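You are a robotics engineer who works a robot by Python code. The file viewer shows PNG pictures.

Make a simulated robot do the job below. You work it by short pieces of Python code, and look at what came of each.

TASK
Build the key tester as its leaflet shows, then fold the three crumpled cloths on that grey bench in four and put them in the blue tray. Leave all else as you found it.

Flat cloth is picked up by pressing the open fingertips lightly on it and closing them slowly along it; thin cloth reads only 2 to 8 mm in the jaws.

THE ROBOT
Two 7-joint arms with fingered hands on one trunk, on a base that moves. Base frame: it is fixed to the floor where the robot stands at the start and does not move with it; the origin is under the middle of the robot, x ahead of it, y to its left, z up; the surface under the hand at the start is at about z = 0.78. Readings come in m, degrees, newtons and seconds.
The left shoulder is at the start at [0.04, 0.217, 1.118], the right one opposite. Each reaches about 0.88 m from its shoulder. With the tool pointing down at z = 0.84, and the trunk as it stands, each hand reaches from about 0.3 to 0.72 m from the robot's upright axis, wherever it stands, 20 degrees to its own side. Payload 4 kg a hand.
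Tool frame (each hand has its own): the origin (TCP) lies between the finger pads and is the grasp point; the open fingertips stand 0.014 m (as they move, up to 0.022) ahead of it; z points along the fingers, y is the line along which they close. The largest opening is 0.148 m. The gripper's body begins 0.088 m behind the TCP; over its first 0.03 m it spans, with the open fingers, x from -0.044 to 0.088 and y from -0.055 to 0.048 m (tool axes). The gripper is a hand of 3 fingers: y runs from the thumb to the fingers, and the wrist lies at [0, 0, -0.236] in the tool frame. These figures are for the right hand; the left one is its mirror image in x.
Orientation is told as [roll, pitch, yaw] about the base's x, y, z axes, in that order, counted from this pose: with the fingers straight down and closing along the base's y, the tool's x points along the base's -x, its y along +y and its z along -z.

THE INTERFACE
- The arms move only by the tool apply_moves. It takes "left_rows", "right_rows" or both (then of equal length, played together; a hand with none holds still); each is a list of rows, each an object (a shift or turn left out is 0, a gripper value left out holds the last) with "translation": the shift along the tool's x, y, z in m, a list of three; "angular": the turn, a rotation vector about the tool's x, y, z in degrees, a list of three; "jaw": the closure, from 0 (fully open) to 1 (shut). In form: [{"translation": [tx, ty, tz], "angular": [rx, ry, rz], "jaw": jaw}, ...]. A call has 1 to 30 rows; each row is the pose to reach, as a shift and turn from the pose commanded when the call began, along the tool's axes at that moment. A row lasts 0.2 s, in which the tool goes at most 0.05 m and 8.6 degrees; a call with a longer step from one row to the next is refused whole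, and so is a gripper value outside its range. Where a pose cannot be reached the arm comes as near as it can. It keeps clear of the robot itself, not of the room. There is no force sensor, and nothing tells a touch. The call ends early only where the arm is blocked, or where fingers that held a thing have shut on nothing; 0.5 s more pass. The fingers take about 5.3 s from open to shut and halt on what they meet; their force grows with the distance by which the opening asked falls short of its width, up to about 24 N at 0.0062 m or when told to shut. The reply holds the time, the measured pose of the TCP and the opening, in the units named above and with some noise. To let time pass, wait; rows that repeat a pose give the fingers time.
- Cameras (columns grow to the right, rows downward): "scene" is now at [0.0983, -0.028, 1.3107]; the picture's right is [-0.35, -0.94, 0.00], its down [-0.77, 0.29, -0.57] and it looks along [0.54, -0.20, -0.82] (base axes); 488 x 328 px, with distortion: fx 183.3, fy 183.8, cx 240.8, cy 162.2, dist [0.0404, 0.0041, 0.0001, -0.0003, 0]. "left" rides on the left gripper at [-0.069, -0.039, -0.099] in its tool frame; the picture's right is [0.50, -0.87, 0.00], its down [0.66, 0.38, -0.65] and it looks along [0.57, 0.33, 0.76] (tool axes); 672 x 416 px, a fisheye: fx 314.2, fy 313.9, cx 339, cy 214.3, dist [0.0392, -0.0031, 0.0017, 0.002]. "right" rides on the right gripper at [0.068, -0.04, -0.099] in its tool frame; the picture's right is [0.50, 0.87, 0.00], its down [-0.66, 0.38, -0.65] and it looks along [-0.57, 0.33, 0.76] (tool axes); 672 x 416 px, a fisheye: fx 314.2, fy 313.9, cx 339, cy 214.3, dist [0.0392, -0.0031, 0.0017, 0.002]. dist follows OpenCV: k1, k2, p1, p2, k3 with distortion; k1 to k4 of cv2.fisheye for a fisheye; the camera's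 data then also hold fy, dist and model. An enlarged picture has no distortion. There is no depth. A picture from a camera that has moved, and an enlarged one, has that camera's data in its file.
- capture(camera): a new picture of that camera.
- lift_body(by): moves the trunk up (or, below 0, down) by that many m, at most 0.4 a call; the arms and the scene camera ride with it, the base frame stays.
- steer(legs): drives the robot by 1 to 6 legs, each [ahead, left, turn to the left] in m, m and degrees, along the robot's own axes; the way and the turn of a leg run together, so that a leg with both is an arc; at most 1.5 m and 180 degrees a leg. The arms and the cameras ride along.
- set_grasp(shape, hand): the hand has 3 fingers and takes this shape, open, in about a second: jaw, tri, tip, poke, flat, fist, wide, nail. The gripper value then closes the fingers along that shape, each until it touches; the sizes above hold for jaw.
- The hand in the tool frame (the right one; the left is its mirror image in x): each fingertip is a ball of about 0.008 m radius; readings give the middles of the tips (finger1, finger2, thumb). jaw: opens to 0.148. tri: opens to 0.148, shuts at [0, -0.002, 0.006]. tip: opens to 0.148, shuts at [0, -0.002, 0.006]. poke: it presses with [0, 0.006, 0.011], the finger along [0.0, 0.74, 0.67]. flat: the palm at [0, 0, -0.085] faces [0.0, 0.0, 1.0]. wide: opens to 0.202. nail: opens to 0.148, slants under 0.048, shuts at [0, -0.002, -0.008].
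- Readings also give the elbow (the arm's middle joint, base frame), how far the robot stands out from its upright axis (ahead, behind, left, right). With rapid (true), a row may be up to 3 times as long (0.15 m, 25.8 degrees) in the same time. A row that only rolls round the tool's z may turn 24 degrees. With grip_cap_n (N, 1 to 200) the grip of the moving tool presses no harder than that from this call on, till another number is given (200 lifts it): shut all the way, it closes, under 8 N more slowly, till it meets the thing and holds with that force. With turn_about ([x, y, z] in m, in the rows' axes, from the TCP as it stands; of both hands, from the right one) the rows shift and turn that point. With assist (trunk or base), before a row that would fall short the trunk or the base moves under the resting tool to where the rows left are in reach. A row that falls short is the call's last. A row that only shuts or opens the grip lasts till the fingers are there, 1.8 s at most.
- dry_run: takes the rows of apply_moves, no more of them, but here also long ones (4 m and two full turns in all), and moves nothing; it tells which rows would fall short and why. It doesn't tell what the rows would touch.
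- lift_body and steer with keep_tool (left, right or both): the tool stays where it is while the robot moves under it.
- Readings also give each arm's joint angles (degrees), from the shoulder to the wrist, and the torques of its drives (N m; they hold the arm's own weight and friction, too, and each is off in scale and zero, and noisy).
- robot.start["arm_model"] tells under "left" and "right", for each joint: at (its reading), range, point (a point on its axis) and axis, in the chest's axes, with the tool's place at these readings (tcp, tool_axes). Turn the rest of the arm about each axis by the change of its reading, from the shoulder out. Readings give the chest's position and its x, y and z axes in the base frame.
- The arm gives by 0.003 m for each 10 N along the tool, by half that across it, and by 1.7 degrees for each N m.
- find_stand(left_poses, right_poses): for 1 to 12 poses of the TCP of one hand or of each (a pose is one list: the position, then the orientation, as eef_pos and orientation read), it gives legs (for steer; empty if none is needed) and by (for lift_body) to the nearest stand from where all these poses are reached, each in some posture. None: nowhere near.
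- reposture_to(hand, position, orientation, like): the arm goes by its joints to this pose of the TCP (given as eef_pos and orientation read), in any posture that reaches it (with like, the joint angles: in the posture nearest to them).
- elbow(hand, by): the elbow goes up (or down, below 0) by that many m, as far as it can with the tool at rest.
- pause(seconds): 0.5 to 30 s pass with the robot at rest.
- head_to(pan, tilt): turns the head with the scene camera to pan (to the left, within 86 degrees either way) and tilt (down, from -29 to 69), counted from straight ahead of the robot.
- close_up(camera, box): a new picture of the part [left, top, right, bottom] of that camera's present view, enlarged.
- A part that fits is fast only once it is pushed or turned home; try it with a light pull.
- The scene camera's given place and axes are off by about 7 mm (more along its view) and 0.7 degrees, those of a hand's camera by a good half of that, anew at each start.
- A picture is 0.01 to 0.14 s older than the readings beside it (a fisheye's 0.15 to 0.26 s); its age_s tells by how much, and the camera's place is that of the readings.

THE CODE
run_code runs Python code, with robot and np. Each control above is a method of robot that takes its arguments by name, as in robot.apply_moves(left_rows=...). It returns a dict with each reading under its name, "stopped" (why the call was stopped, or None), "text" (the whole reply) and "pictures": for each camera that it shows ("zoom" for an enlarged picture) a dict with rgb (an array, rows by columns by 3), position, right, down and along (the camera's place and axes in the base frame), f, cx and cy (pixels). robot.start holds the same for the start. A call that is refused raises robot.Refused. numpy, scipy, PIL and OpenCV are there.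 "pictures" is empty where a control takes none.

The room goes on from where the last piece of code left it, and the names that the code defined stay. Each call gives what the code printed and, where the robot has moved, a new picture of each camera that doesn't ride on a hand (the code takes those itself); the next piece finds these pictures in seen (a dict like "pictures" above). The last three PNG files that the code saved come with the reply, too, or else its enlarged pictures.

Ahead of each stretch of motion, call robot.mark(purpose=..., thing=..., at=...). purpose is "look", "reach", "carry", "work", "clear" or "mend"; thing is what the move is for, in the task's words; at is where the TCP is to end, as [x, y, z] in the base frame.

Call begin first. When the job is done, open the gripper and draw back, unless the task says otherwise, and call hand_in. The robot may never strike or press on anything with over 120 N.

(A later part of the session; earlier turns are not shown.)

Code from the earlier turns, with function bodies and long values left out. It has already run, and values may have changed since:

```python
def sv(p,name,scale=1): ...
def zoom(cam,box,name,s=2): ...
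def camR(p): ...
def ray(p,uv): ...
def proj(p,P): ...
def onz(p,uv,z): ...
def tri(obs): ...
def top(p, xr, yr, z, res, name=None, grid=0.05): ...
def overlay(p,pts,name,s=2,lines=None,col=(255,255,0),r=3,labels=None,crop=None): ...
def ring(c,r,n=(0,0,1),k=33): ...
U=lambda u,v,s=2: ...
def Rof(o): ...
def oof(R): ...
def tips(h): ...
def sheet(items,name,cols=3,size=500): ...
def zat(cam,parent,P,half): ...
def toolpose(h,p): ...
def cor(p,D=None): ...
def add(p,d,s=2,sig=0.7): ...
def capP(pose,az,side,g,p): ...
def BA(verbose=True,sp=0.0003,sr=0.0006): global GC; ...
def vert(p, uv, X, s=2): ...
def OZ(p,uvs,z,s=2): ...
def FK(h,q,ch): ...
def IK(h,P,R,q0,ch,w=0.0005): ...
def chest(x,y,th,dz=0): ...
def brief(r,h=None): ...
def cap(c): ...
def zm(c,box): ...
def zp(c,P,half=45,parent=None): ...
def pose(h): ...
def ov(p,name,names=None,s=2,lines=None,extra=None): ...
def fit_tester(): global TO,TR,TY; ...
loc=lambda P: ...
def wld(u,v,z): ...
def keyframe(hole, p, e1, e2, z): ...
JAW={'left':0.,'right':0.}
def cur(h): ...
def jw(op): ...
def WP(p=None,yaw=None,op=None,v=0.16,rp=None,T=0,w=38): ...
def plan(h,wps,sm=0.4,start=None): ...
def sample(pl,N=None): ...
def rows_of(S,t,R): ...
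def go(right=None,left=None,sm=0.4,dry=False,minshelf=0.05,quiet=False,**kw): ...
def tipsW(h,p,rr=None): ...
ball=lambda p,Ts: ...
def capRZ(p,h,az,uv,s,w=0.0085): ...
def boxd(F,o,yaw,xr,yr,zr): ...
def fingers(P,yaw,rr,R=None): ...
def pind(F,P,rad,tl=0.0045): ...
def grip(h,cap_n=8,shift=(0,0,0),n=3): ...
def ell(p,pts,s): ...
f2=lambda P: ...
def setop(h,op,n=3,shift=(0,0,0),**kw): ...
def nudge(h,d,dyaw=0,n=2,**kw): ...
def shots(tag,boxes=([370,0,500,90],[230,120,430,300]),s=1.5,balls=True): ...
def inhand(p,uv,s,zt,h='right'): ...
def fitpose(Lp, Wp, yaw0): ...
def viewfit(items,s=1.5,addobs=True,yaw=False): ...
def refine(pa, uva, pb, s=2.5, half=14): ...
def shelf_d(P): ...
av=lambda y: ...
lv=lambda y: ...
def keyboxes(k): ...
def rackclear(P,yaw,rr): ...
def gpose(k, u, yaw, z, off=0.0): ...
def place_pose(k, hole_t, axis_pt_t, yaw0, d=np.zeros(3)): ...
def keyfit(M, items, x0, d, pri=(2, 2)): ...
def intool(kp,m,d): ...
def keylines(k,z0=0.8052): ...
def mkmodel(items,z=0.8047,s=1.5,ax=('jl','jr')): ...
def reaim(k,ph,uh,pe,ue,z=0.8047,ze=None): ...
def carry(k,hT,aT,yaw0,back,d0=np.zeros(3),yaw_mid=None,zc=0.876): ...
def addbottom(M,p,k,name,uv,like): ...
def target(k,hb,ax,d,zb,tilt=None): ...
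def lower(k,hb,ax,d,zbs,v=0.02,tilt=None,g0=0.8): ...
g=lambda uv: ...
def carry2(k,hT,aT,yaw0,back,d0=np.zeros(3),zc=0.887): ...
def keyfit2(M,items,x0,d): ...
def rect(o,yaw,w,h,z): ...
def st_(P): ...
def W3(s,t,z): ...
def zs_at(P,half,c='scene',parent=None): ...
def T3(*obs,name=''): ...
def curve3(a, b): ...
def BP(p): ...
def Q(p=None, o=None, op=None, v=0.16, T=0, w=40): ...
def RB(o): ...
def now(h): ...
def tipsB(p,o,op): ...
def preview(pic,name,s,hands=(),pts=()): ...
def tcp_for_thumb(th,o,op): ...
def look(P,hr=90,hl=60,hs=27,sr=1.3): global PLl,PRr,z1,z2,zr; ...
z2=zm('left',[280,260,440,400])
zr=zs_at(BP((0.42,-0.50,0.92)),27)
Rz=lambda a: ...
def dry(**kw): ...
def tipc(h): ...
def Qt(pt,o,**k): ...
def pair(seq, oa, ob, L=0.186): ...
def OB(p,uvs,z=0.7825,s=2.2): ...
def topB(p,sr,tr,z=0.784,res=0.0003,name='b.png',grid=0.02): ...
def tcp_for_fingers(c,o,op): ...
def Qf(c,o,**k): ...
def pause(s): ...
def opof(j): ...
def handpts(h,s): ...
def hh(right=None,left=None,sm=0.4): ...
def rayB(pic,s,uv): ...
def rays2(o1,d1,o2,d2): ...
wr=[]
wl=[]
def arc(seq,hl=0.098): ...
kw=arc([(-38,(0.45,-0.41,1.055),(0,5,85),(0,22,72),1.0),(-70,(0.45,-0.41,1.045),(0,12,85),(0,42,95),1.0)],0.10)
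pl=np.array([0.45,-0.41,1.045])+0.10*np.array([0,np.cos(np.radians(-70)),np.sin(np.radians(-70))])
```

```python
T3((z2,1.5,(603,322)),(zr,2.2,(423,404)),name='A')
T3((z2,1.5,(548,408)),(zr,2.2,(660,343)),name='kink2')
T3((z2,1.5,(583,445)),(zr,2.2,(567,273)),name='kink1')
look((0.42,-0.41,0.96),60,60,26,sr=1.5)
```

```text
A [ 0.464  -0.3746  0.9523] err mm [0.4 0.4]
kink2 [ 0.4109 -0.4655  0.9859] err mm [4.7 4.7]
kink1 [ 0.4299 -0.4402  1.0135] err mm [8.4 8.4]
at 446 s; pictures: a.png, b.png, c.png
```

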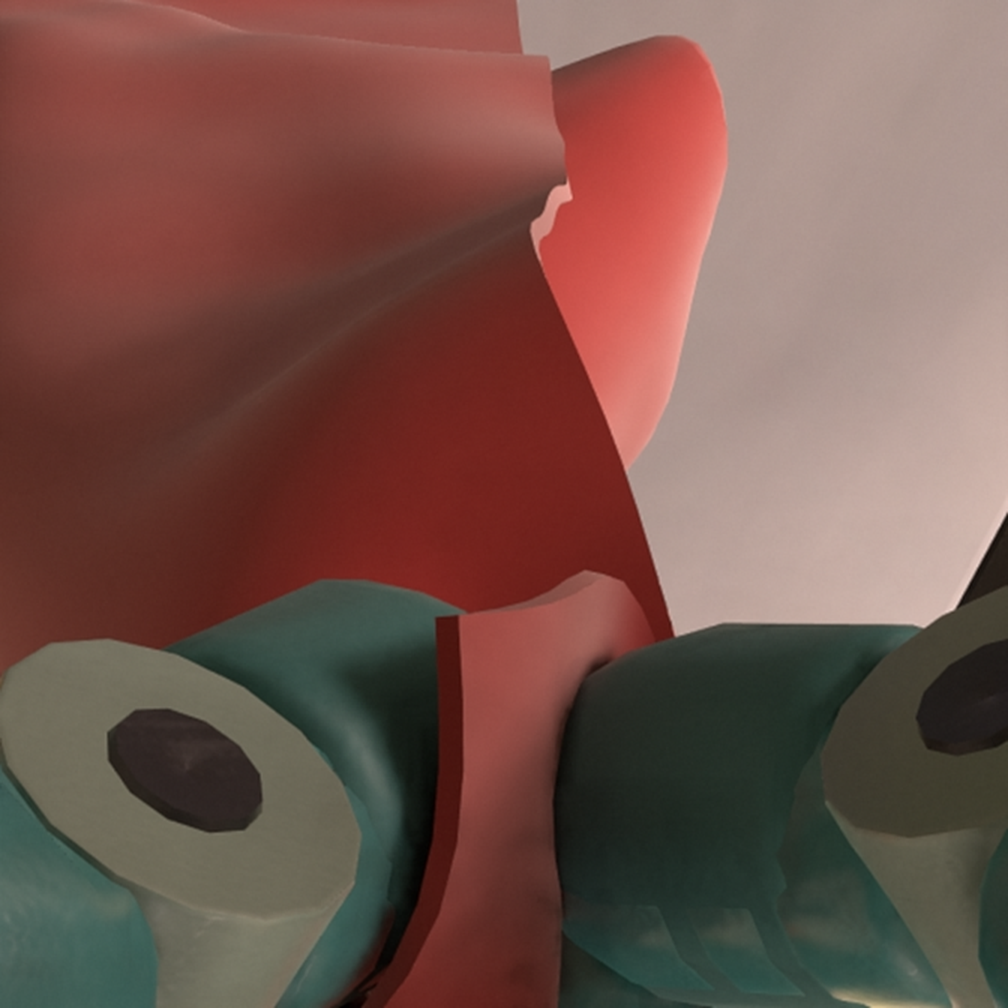

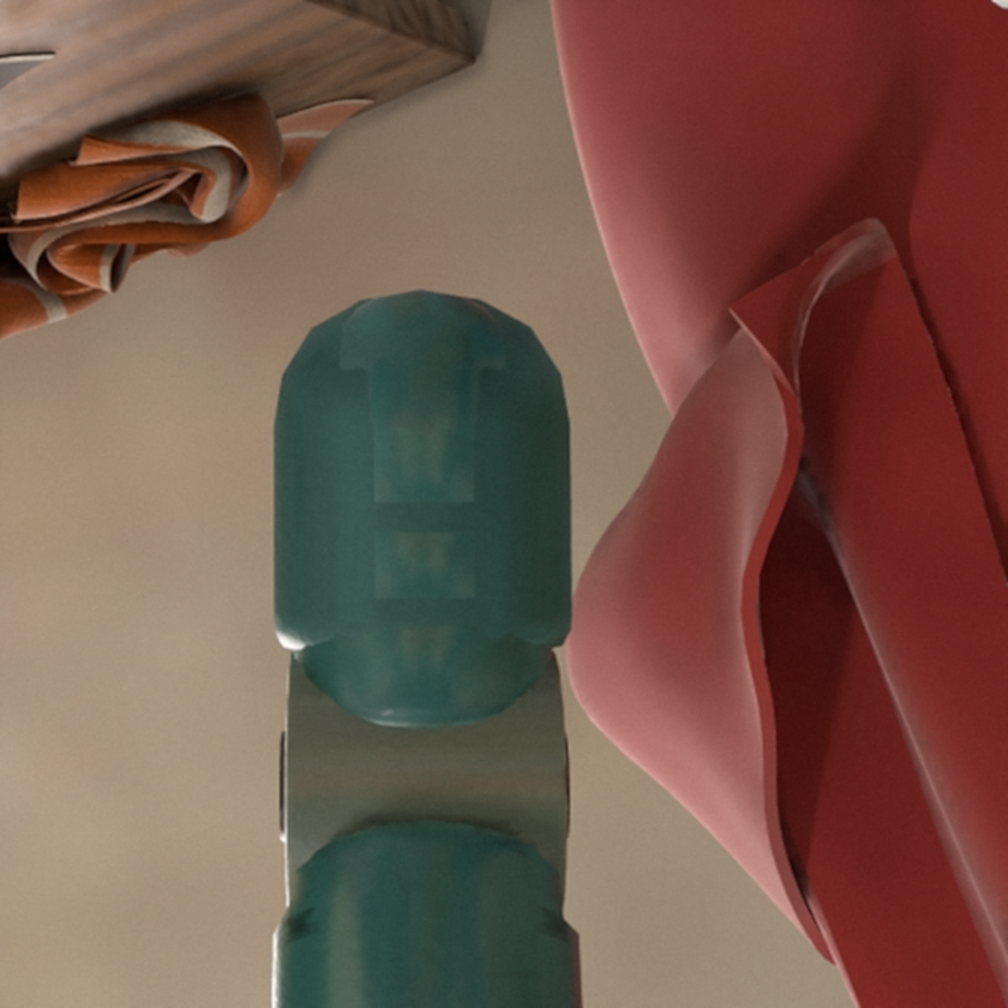

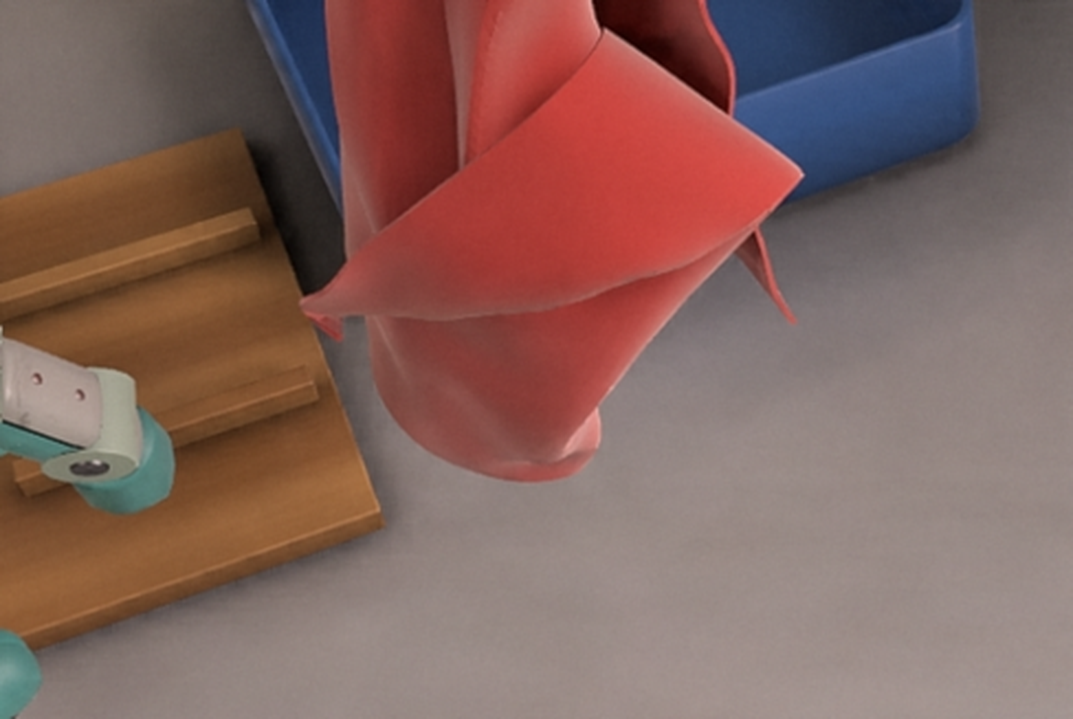

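```python
for a in [(732,310),(872,220),(895,255),(798,400)]:
    for b in [(302,303),(338,338),(342,318)]:
        T3((z2,1.5,a),(zr,2.2,b),name=str((a,b)))
print('upper edge')
curve3((zr,2.2,[(330,285),(350,252),(420,200),(520,125),(603,30)]),(z2,1.5,[(732,310),(790,390),(795,440),(750,590),(765,700),(775,840),(830,960)]))
print('lower edge')
curve3((zr,2.2,[(370,315),(460,318),(560,303),(680,265),(800,177)]),(z2,1.5,[(740,335),(670,420),(630,505),(585,560),(568,640),(590,715)]))
z2k,zrk=z2,zr
look((0.458,-0.376,0.955),0,35,12,sr=1.5)
```

```text
((732, 310), (302, 303)) [ 0.4534 -0.3743  0.9573] err mm [3.8 3.8]
((732, 310), (338, 338)) [ 0.45   -0.3787  0.9541] err mm [0.3 0.3]
((732, 310), (342, 318)) [ 0.451  -0.3805  0.9553] err mm [1.5 1.5]
((872, 220), (302, 303)) [ 0.4632 -0.3749  0.9526] err mm [0.5 0.5]
((872, 220), (338, 338)) [ 0.46   -0.3792  0.9492] err mm [3.8 3.8]
((872, 220), (342, 318)) [ 0.4611 -0.3812  0.9504] err mm [1.9 1.9]
((895, 255), (302, 303)) [ 0.4629 -0.375   0.9546] err mm [0.8 0.8]
((895, 255), (338, 338)) [ 0.4596 -0.3792  0.9514] err mm [5.1 5.1]
((895, 255), (342, 318)) [ 0.4608 -0.3812  0.9526] err mm [3.3 3.3]
((798, 400), (302, 303)) [ 0.4529 -0.3747  0.9627] err mm [0.2 0.2]
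((798, 400), (338, 338)) [ 0.4494 -0.3789  0.9597] err mm [4. 4.]
((798, 400), (342, 318)) [ 0.4505 -0.3808  0.961 ] err mm [2.2 2.2]
upper edge
(330, 285) [[0.445, -0.38, 0.972]]
(350, 252) [[0.44, -0.386, 0.983]]
(420, 200) [[0.434, -0.4, 0.995]]
(520, 125) [[0.431, -0.42, 1.008]]
(603, 30) [[0.43, -0.44, 1.018]]
lower edge
(370, 315) [[0.427, -0.385, 0.979]]
(460, 318) [[0.431, -0.4, 0.967], [0.425, -0.4, 0.972]]
(560, 303) [[0.423, -0.418, 0.969]]
(680, 265) [[0.432, -0.444, 0.959], [0.414, -0.44, 0.977]]
(800, 177) [[0.409, -0.465, 0.988]]
at 446 s; pictures: b.png, c.png
```

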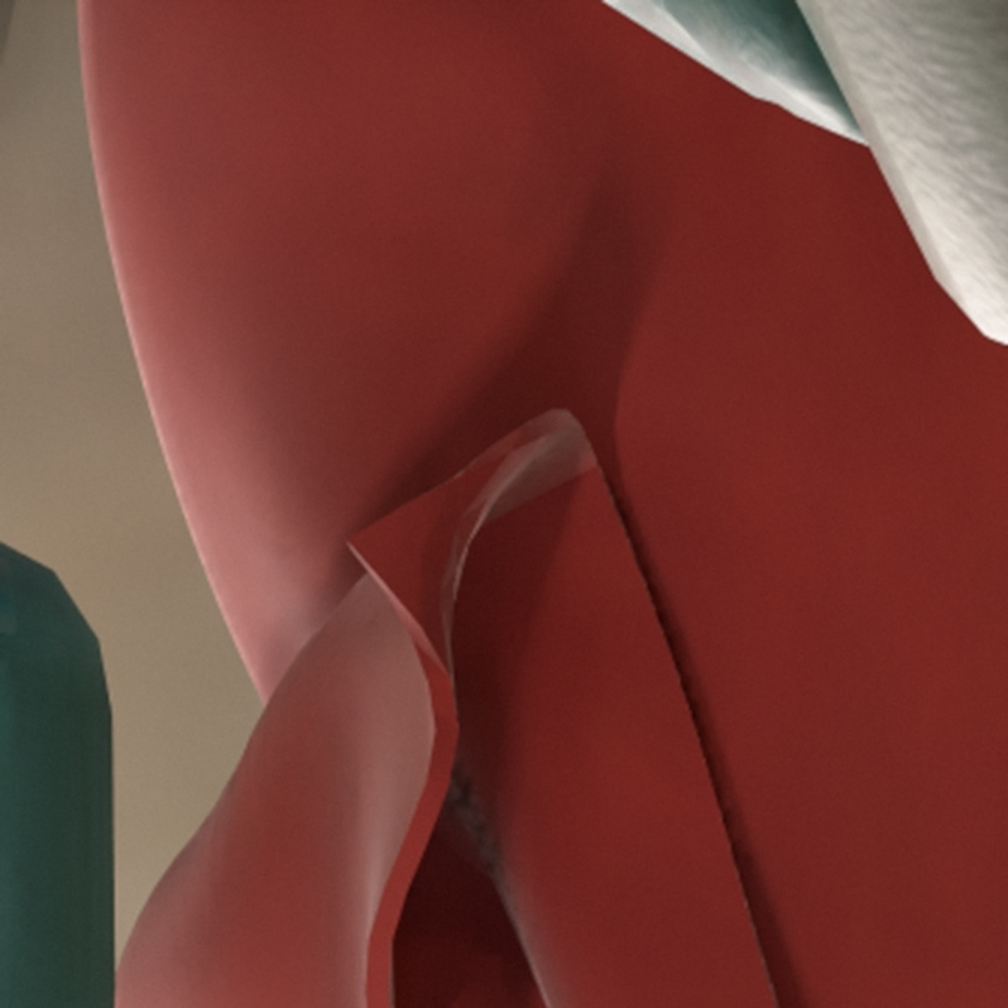

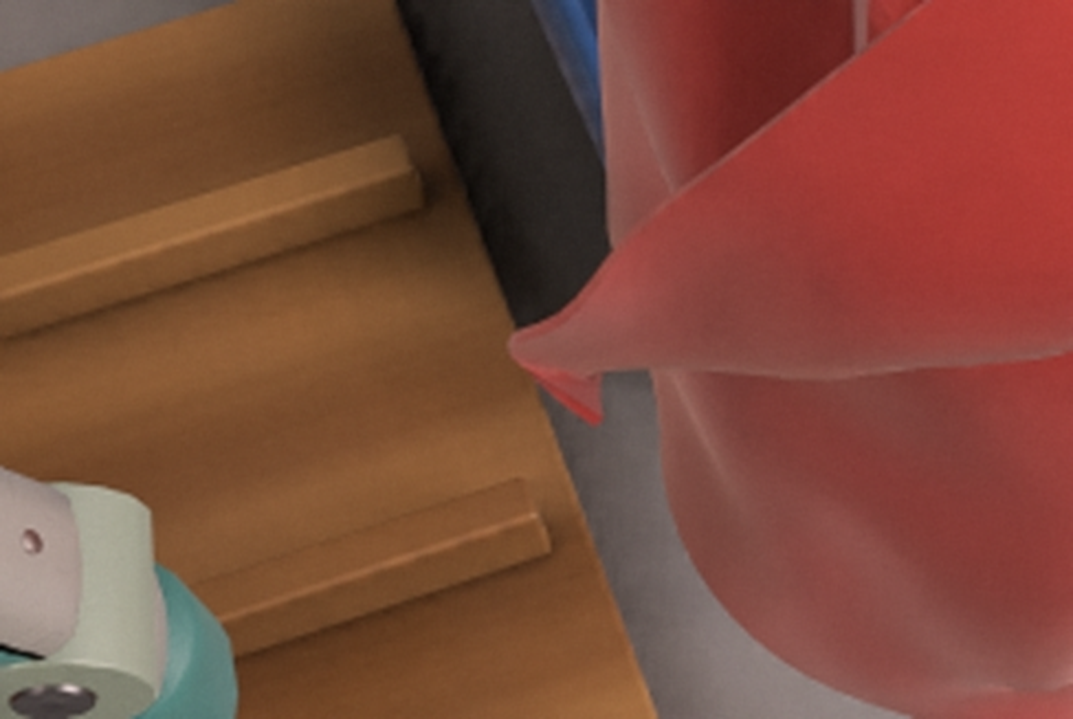

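```python
def shake(h,d,n=3,end=(0,0,0)):
    t,R,o=cur(h); d=np.array(d,float); seq=[d*(1 if k%2==0 else -1) for k in range(2*n)]+[np.array(end,float)]*2
    rows=[dict(translation=(R.T@BP(x)).tolist(),angular=[0,0,0],jaw=float(JAW[h])) for x in seq]
    r=robot.apply_moves(**{h+'_rows':rows},rapid=True); brief(r,h); return r
robot.mark(purpose='mend',thing='red cloth, shaken out',at=BP(tipc('right')).tolist())
shake('right',(-0.05,0,0.035),3); pause(2.5)
look((0.45,-0.43,0.97),'full','full',55)
```

```text
t=449.2 stopped=None
 right [0.5215, -0.3545, 1.1415] [-0.1, 12.1, 95.4] open 0.0085 q [130.9, 16.0, -107.9, 82.2, -101.9, 128.1, 19.2]
right joints allow a turn about the tool's z of: [170.0, -190.0]
at 453 s; pictures: scene, a.png, b.png, c.png
```

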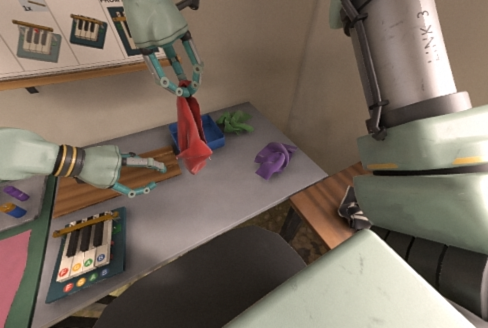

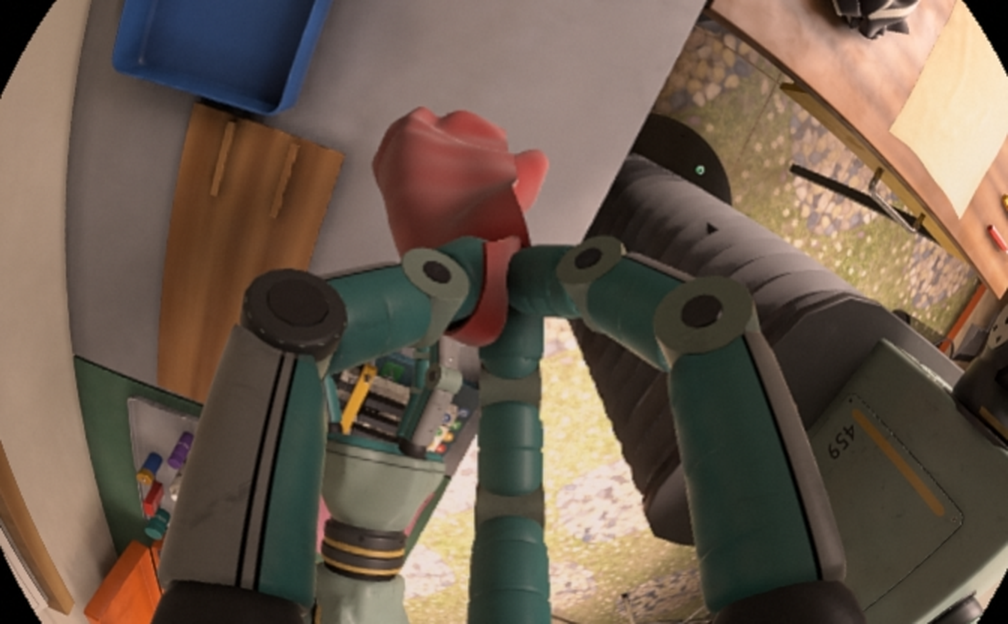

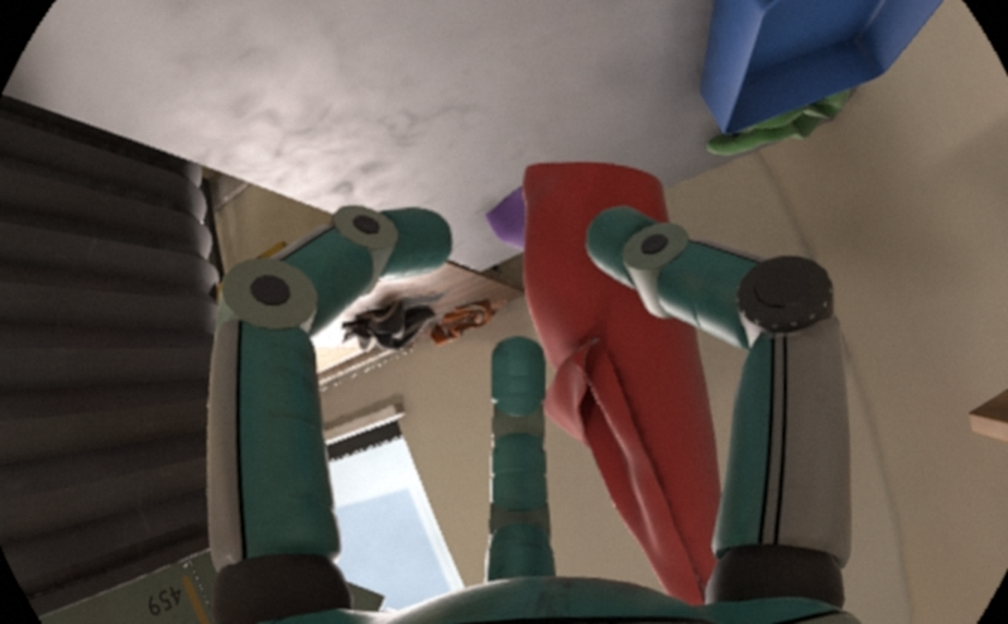

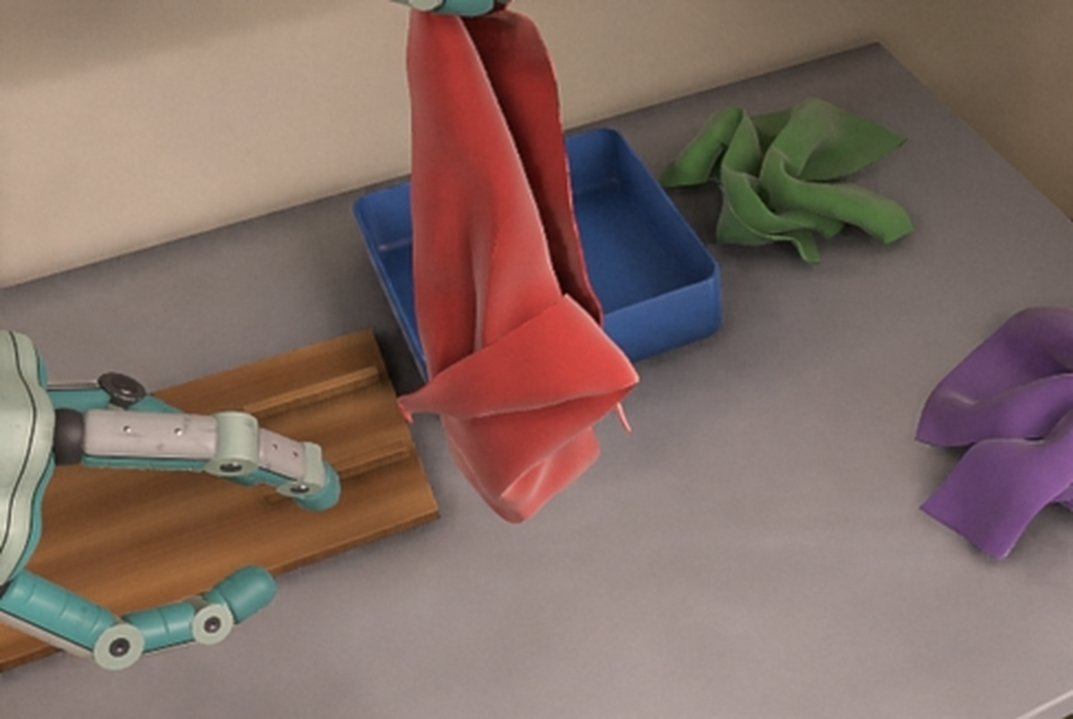

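```python
look((0.44,-0.395,0.975),0,45,18,sr=1.5)
```

```text
at 454 s; pictures: b.png, c.png
```

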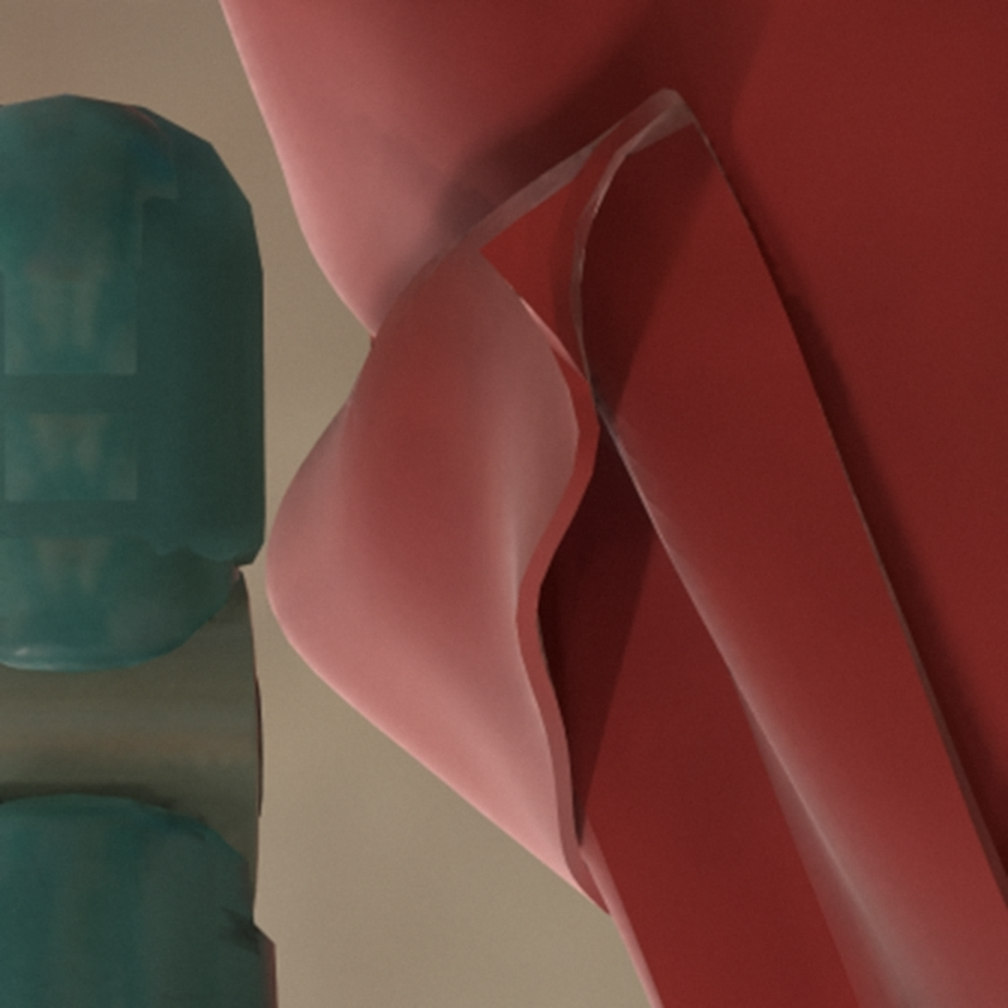

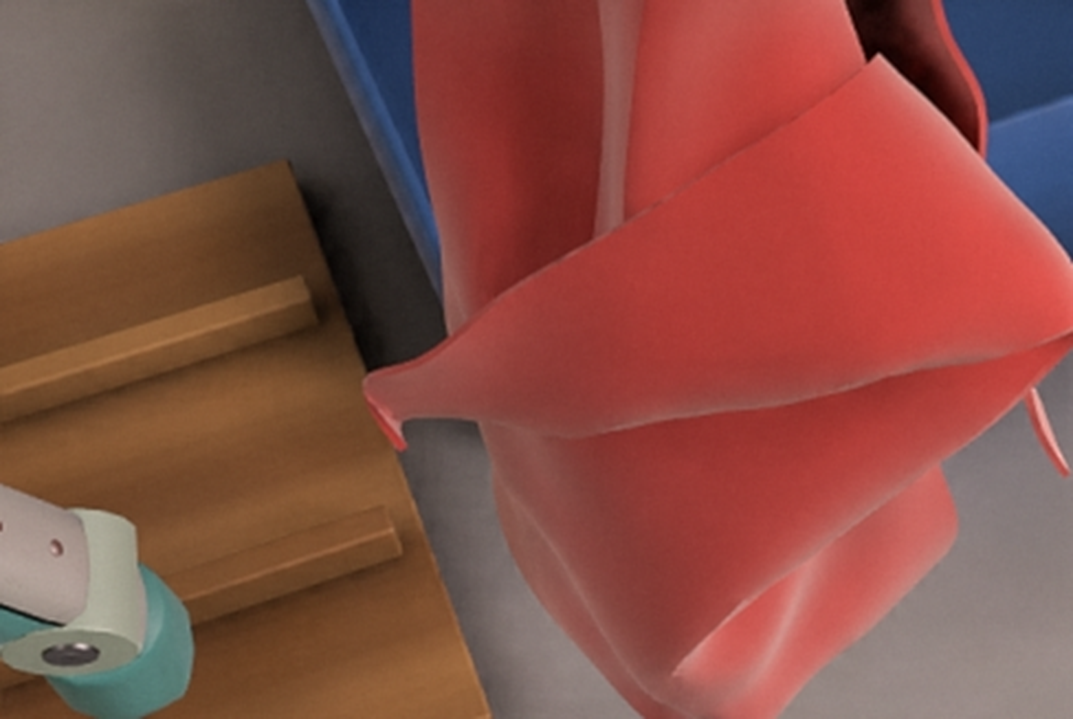

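```python
T3((z2,1.5,(482,250)),(zr,2.2,(403,450)),name='A')
print('edge'); curve3((zr,2.2,[(366,378),(420,358),(460,330),(500,295),(550,263),(600,235),(700,180),(800,108),(878,54)]),(z2,1.5,[(482,250),(550,340),(585,385),(588,455),(535,565),(525,620),(548,700),(565,790),(572,865),(608,915)]))
print('strip fold'); curve3((zr,2.2,[(626,210),(630,120),(643,10)]),(z2,1.5,[(600,410),(660,540),(740,690),(800,820),(860,1000)]))
print('KA edge'); curve3((zr,2.2,[(595,230),(603,120),(598,10)]),(z2,1.5,[(690,105),(770,275),(850,480),(920,670),(1005,885)]))
print('lower'); curve3((zr,2.2,[(420,418),(480,422),(570,438),(700,415),(850,388)]),(z2,1.5,[(560,160),(450,245),(380,330),(350,400),(290,480),(266,560),(290,640)]))
```

```text
A [ 0.4476 -0.376   0.961 ] err mm [0.6 0.6]
edge
(366, 378) [[0.45, -0.375, 0.972]]
(420, 358) [[0.449, -0.382, 0.974]]
(460, 330) [[0.44, -0.388, 0.984]]
(500, 295) [[0.439, -0.393, 0.989]]
(550, 263) [[0.437, -0.4, 0.993]]
(600, 235) [[0.435, -0.407, 0.996]]
(700, 180) [[0.431, -0.421, 1.003]]
(800, 108) [[0.43, -0.435, 1.01]]
(878, 54) [[0.429, -0.446, 1.013]]
strip fold
(626, 210) [[0.447, -0.413, 0.988]]
(630, 120) [[0.448, -0.416, 1.002]]
(643, 10) [[0.447, -0.422, 1.018]]
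KA edge
(595, 230) [[0.46, -0.41, 0.975]]
(603, 120) [[0.459, -0.415, 0.994]]
(598, 10) [[0.459, -0.418, 1.012]]
lower
(420, 418) [[0.454, -0.38, 0.958]]
(480, 422) [[0.449, -0.387, 0.959]]
(570, 438) [[0.43, -0.396, 0.969], [0.426, -0.395, 0.973]]
(700, 415) [[0.425, -0.412, 0.971]]
(850, 388) [[0.42, -0.431, 0.971]]
at 454 s; pictures: none, as the robot has not moved
```

```python
oL=(0,58,82); th=np.array([0.4425,-0.404,0.9825]); p=tcp_for_thumb(th,oL,0.026)
d=np.r_[av(-103)[:2]*np.cos(np.radians(25)),-np.sin(np.radians(25))]
w=[Q(p-0.045*d,oL,op=0.026,v=0.14),Q(p,oL,v=0.05)]
print(dry(left=w),hh(None,w).min()); print(tipsB(p,oL,0.026))
robot.mark(purpose='mend',thing='turned-up edge of the red cloth',at=BP(p).tolist())
go(left=w); pause(0.6)
look(th-[0.01,0,0],0,80,20,sr=1.5)
```

```text
every row is in reach 91
[[ 0.41   -0.4092  0.9979]
 [ 0.4126 -0.3901  0.9671]
 [ 0.4425 -0.404   0.9825]]
left rows 10 shelf 0.226
t=456.0 stopped=None
 left [0.4863, -0.3129, 0.9855] [0.3, 58.1, 92.5] open 0.0250 q [76.1, 31.6, -71.4, 105.8, -86.1, 61.6, 39.4]
left joints allow a turn about the tool's z of: [210.0, -220.0]
left err mm [-0.1  0.1  0.7] deg [ 0.12  0.03 -0.09] tips [[-0.0183, 0.0096, 0.0066], [0.0178, 0.0105, 0.0065], [-0.0007, -0.0206, 0.0061]]
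at 457 s; pictures: scene, b.png, c.png
```

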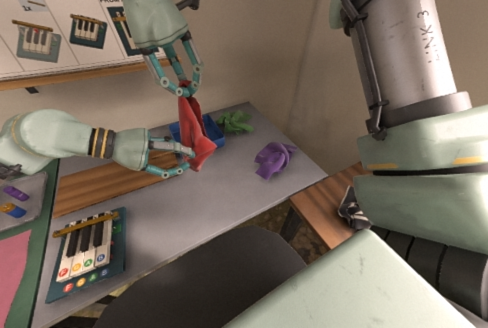

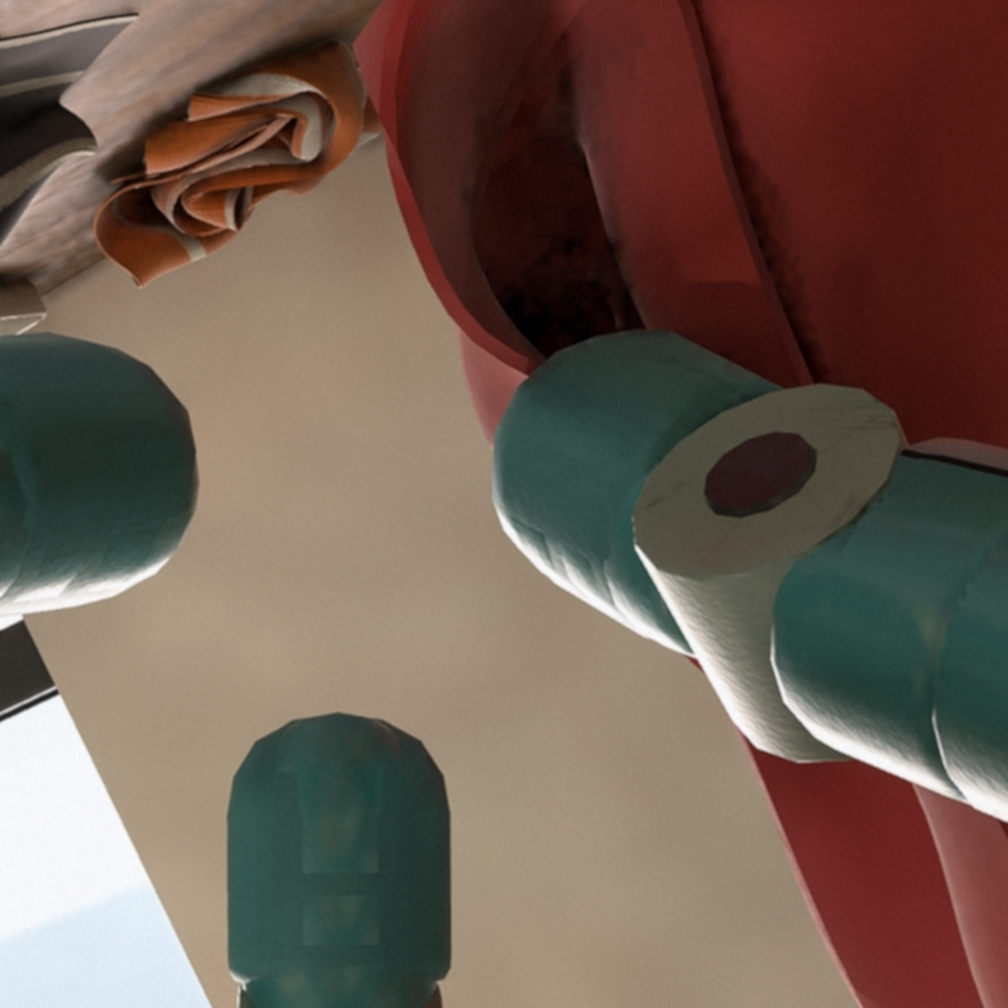

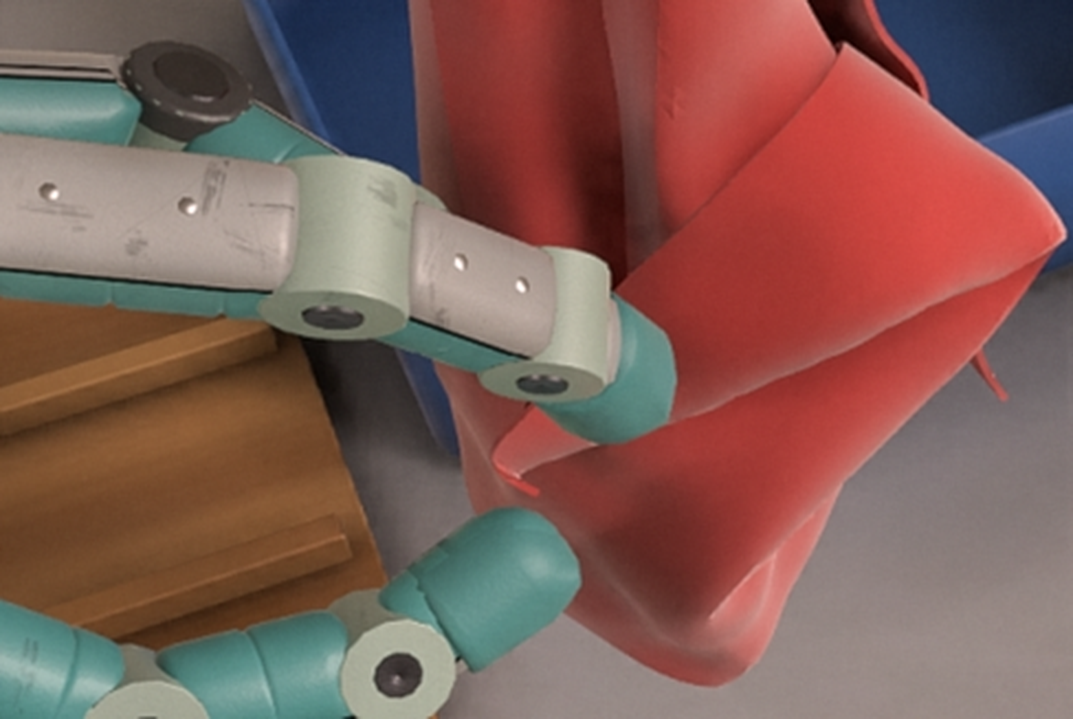

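```python
th=np.array([0.4535,-0.3985,0.981]); p=tcp_for_thumb(th,oL,0.032)
go(left=[Q(tcp_for_thumb(th+[-0.001,0.006,0.004],oL,0.03),oL,op=0.03,T=0.5),Q(p,oL,op=0.032,T=0.5)]); pause(0.8)
look(th-[0.01,0,0],0,80,20,sr=1.5)
```

```text
left rows 7 shelf 0.226
t=458.4 stopped=None
 left [0.493, -0.3054, 0.9831] [0.3, 58.1, 92.5] open 0.0305 q [75.8, 31.9, -71.2, 104.0, -85.0, 62.6, 36.7]
left joints allow a turn about the tool's z of: [200.0, -220.0]
left err mm [ 0.1  0.5 -0.2] deg [ 0.21  0.06 -0.05] tips [[-0.021, 0.0123, 0.006], [0.0202, 0.0119, 0.0063], [0.0003, -0.0241, 0.0056]]
at 459 s; pictures: scene, b.png, c.png
```

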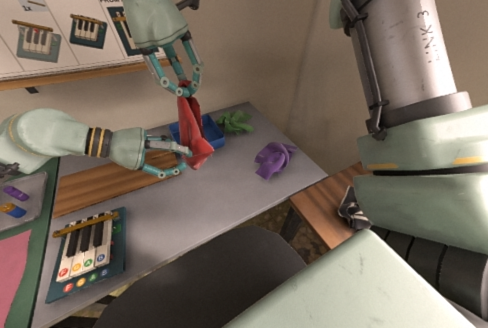

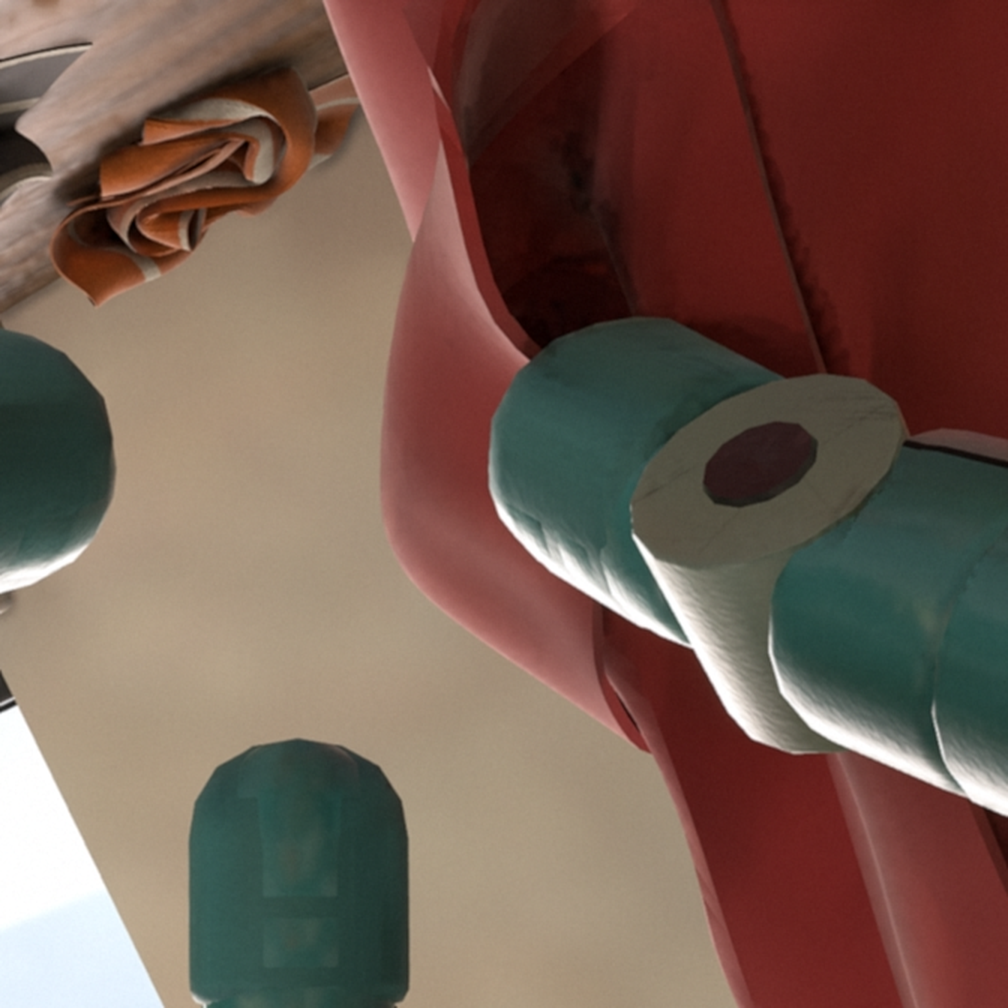

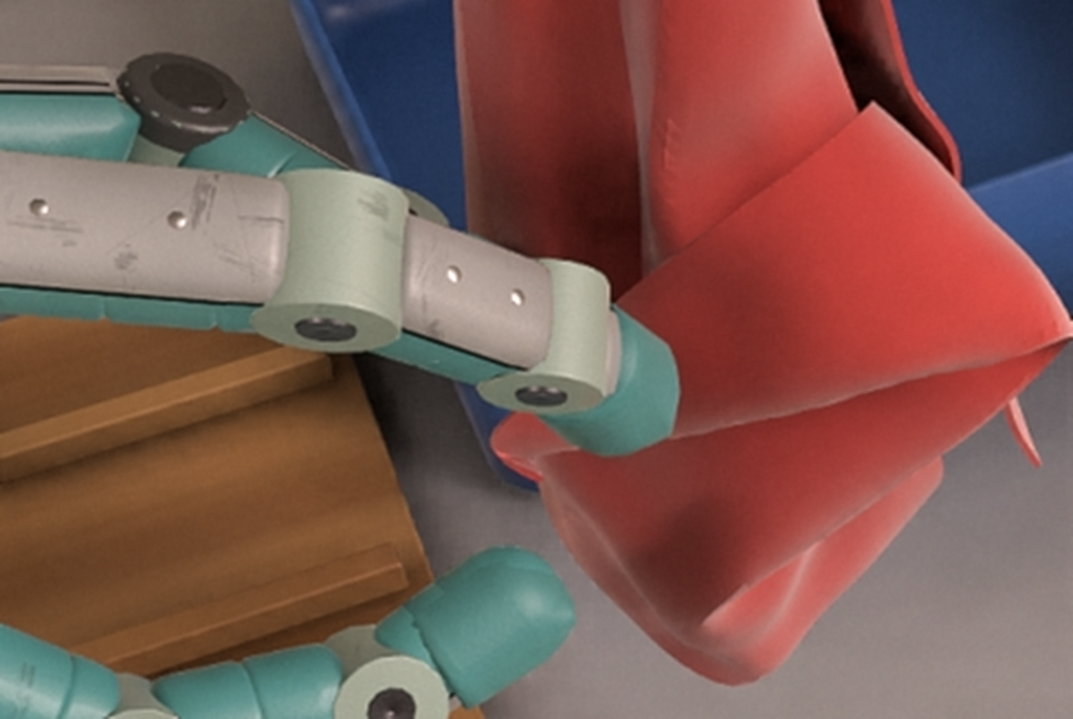

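```python
oL=(0,58,78)
go(left=[Q(tcp_for_thumb((0.450,-0.368,0.992),oL,0.04),oL,op=0.04,v=0.08),Q(tcp_for_thumb((0.459,-0.366,0.992),oL,0.044),oL,op=0.044,T=0.4)]); pause(1.0)
look((0.443,-0.395,0.975),0,70,20,sr=1.5)
```

```text
left rows 7 shelf 0.212
t=460.8 stopped=None
 left [0.4863, -0.2715, 0.9949] [0.4, 58.2, 88.9] open 0.0417 q [76.5, 35.2, -69.5, 102.1, -79.8, 69.4, 26.6]
left joints allow a turn about the tool's z of: [190.0, -150.0]
left err mm [-0.6 -0.5  0.6] deg [0.23 0.14 0.39] tips [[-0.0248, 0.0156, 0.0057], [0.0246, 0.0156, 0.0063], [0.0001, -0.0302, 0.0062]]
at 463 s; pictures: scene, b.png, c.png
```

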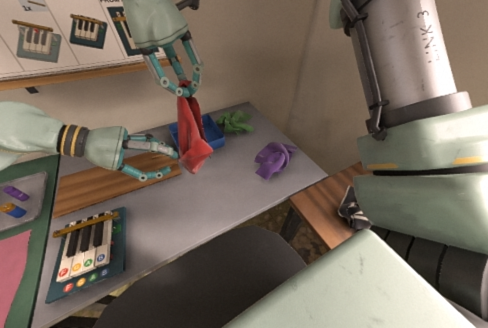

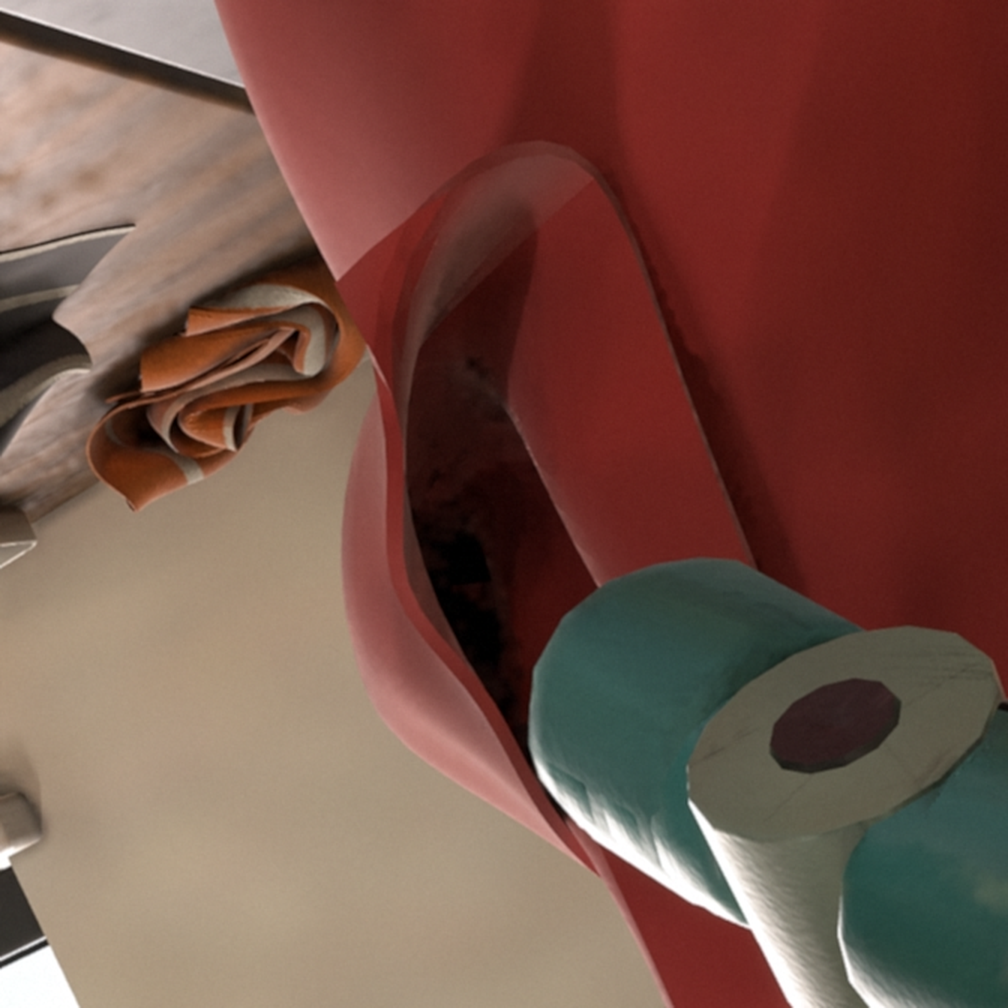

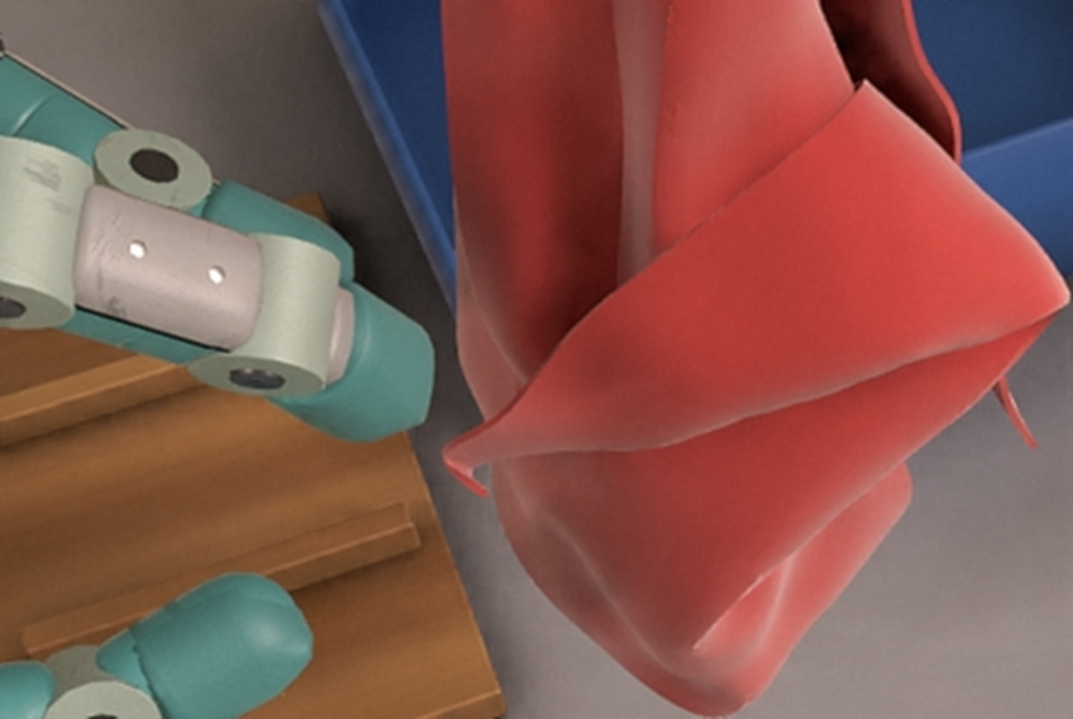

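```python
T3((z2,1.5,(337,280)),(zr,2.2,(487,493)),name='A')
print('edge'); curve3((zr,2.2,[(447,450),(490,425),(525,390),(560,345),(620,287),(700,228),(800,145)]),(z2,1.5,[(337,280),(372,355),(392,420),(395,540),(410,610),(470,680),(520,760),(570,840),(600,875)]))
for uv in [(540,145),(600,180),(660,300),(750,560),(505,400),(600,585),(500,450)]:
    o_,d_=rayB(z2,1.5,uv); print(uv,[np.round(o_+d_*(t-o_[1])/d_[1],3).tolist() for t in(-0.385,-0.395,-0.405,-0.415)])
```

```text
A [ 0.4442 -0.3833  0.9535] err mm [1.8 1.8]
edge
(447, 450) [[0.447, -0.379, 0.96]]
(490, 425) [[0.444, -0.386, 0.964]]
(525, 390) [[0.438, -0.392, 0.975]]
(560, 345) [[0.436, -0.399, 0.982]]
(620, 287) [[0.434, -0.409, 0.991]]
(700, 228) [[0.431, -0.421, 1.0]]
(800, 145) [[0.429, -0.437, 1.008]]
(540, 145) [[0.462, -0.385, 0.954], [0.46, -0.395, 0.952], [0.458, -0.405, 0.949], [0.455, -0.415, 0.947]]
(600, 180) [[0.464, -0.385, 0.958], [0.462, -0.395, 0.956], [0.461, -0.405, 0.954], [0.459, -0.415, 0.952]]
(660, 300) [[0.465, -0.385, 0.967], [0.463, -0.395, 0.966], [0.461, -0.405, 0.964], [0.459, -0.415, 0.963]]
(750, 560) [[0.463, -0.385, 0.985], [0.461, -0.395, 0.985], [0.459, -0.405, 0.985], [0.457, -0.415, 0.985]]
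(505, 400) [[0.453, -0.385, 0.968], [0.45, -0.395, 0.966], [0.447, -0.405, 0.965], [0.444, -0.415, 0.963]]
(600, 585) [[0.453, -0.385, 0.982], [0.451, -0.395, 0.982], [0.448, -0.405, 0.981], [0.445, -0.415, 0.981]]
(500, 450) [[0.451, -0.385, 0.971], [0.448, -0.395, 0.969], [0.445, -0.405, 0.968], [0.442, -0.415, 0.967]]
at 463 s; pictures: none, as the robot has not moved
```

```python
th=np.array([0.4462,-0.4025,0.970])
go(left=[Q(tcp_for_thumb((0.453,-0.388,0.979),oL,0.036),oL,op=0.036,T=0.5),Q(tcp_for_thumb(th,oL,0.028),oL,op=0.028,T=0.6)]); pause(0.6)
look(th-[0.01,0,0],0,80,20,sr=1.5)
```

```text
left rows 8 shelf 0.213
t=465.1 stopped=None
 left [0.4895, -0.3094, 0.9722] [-0.4, 58.0, 88.3] open 0.0288 q [74.9, 30.6, -71.6, 101.9, -83.4, 64.9, 30.5]
left joints allow a turn about the tool's z of: [200.0, -220.0]
left err mm [ 0.5 -0.1 -0.1] deg [-0.54 -0.05 -0.29] tips [[-0.0187, 0.0113, 0.0053], [0.0191, 0.0115, 0.0068], [-0.0005, -0.0218, 0.0061]]
at 466 s; pictures: scene, b.png, c.png
```

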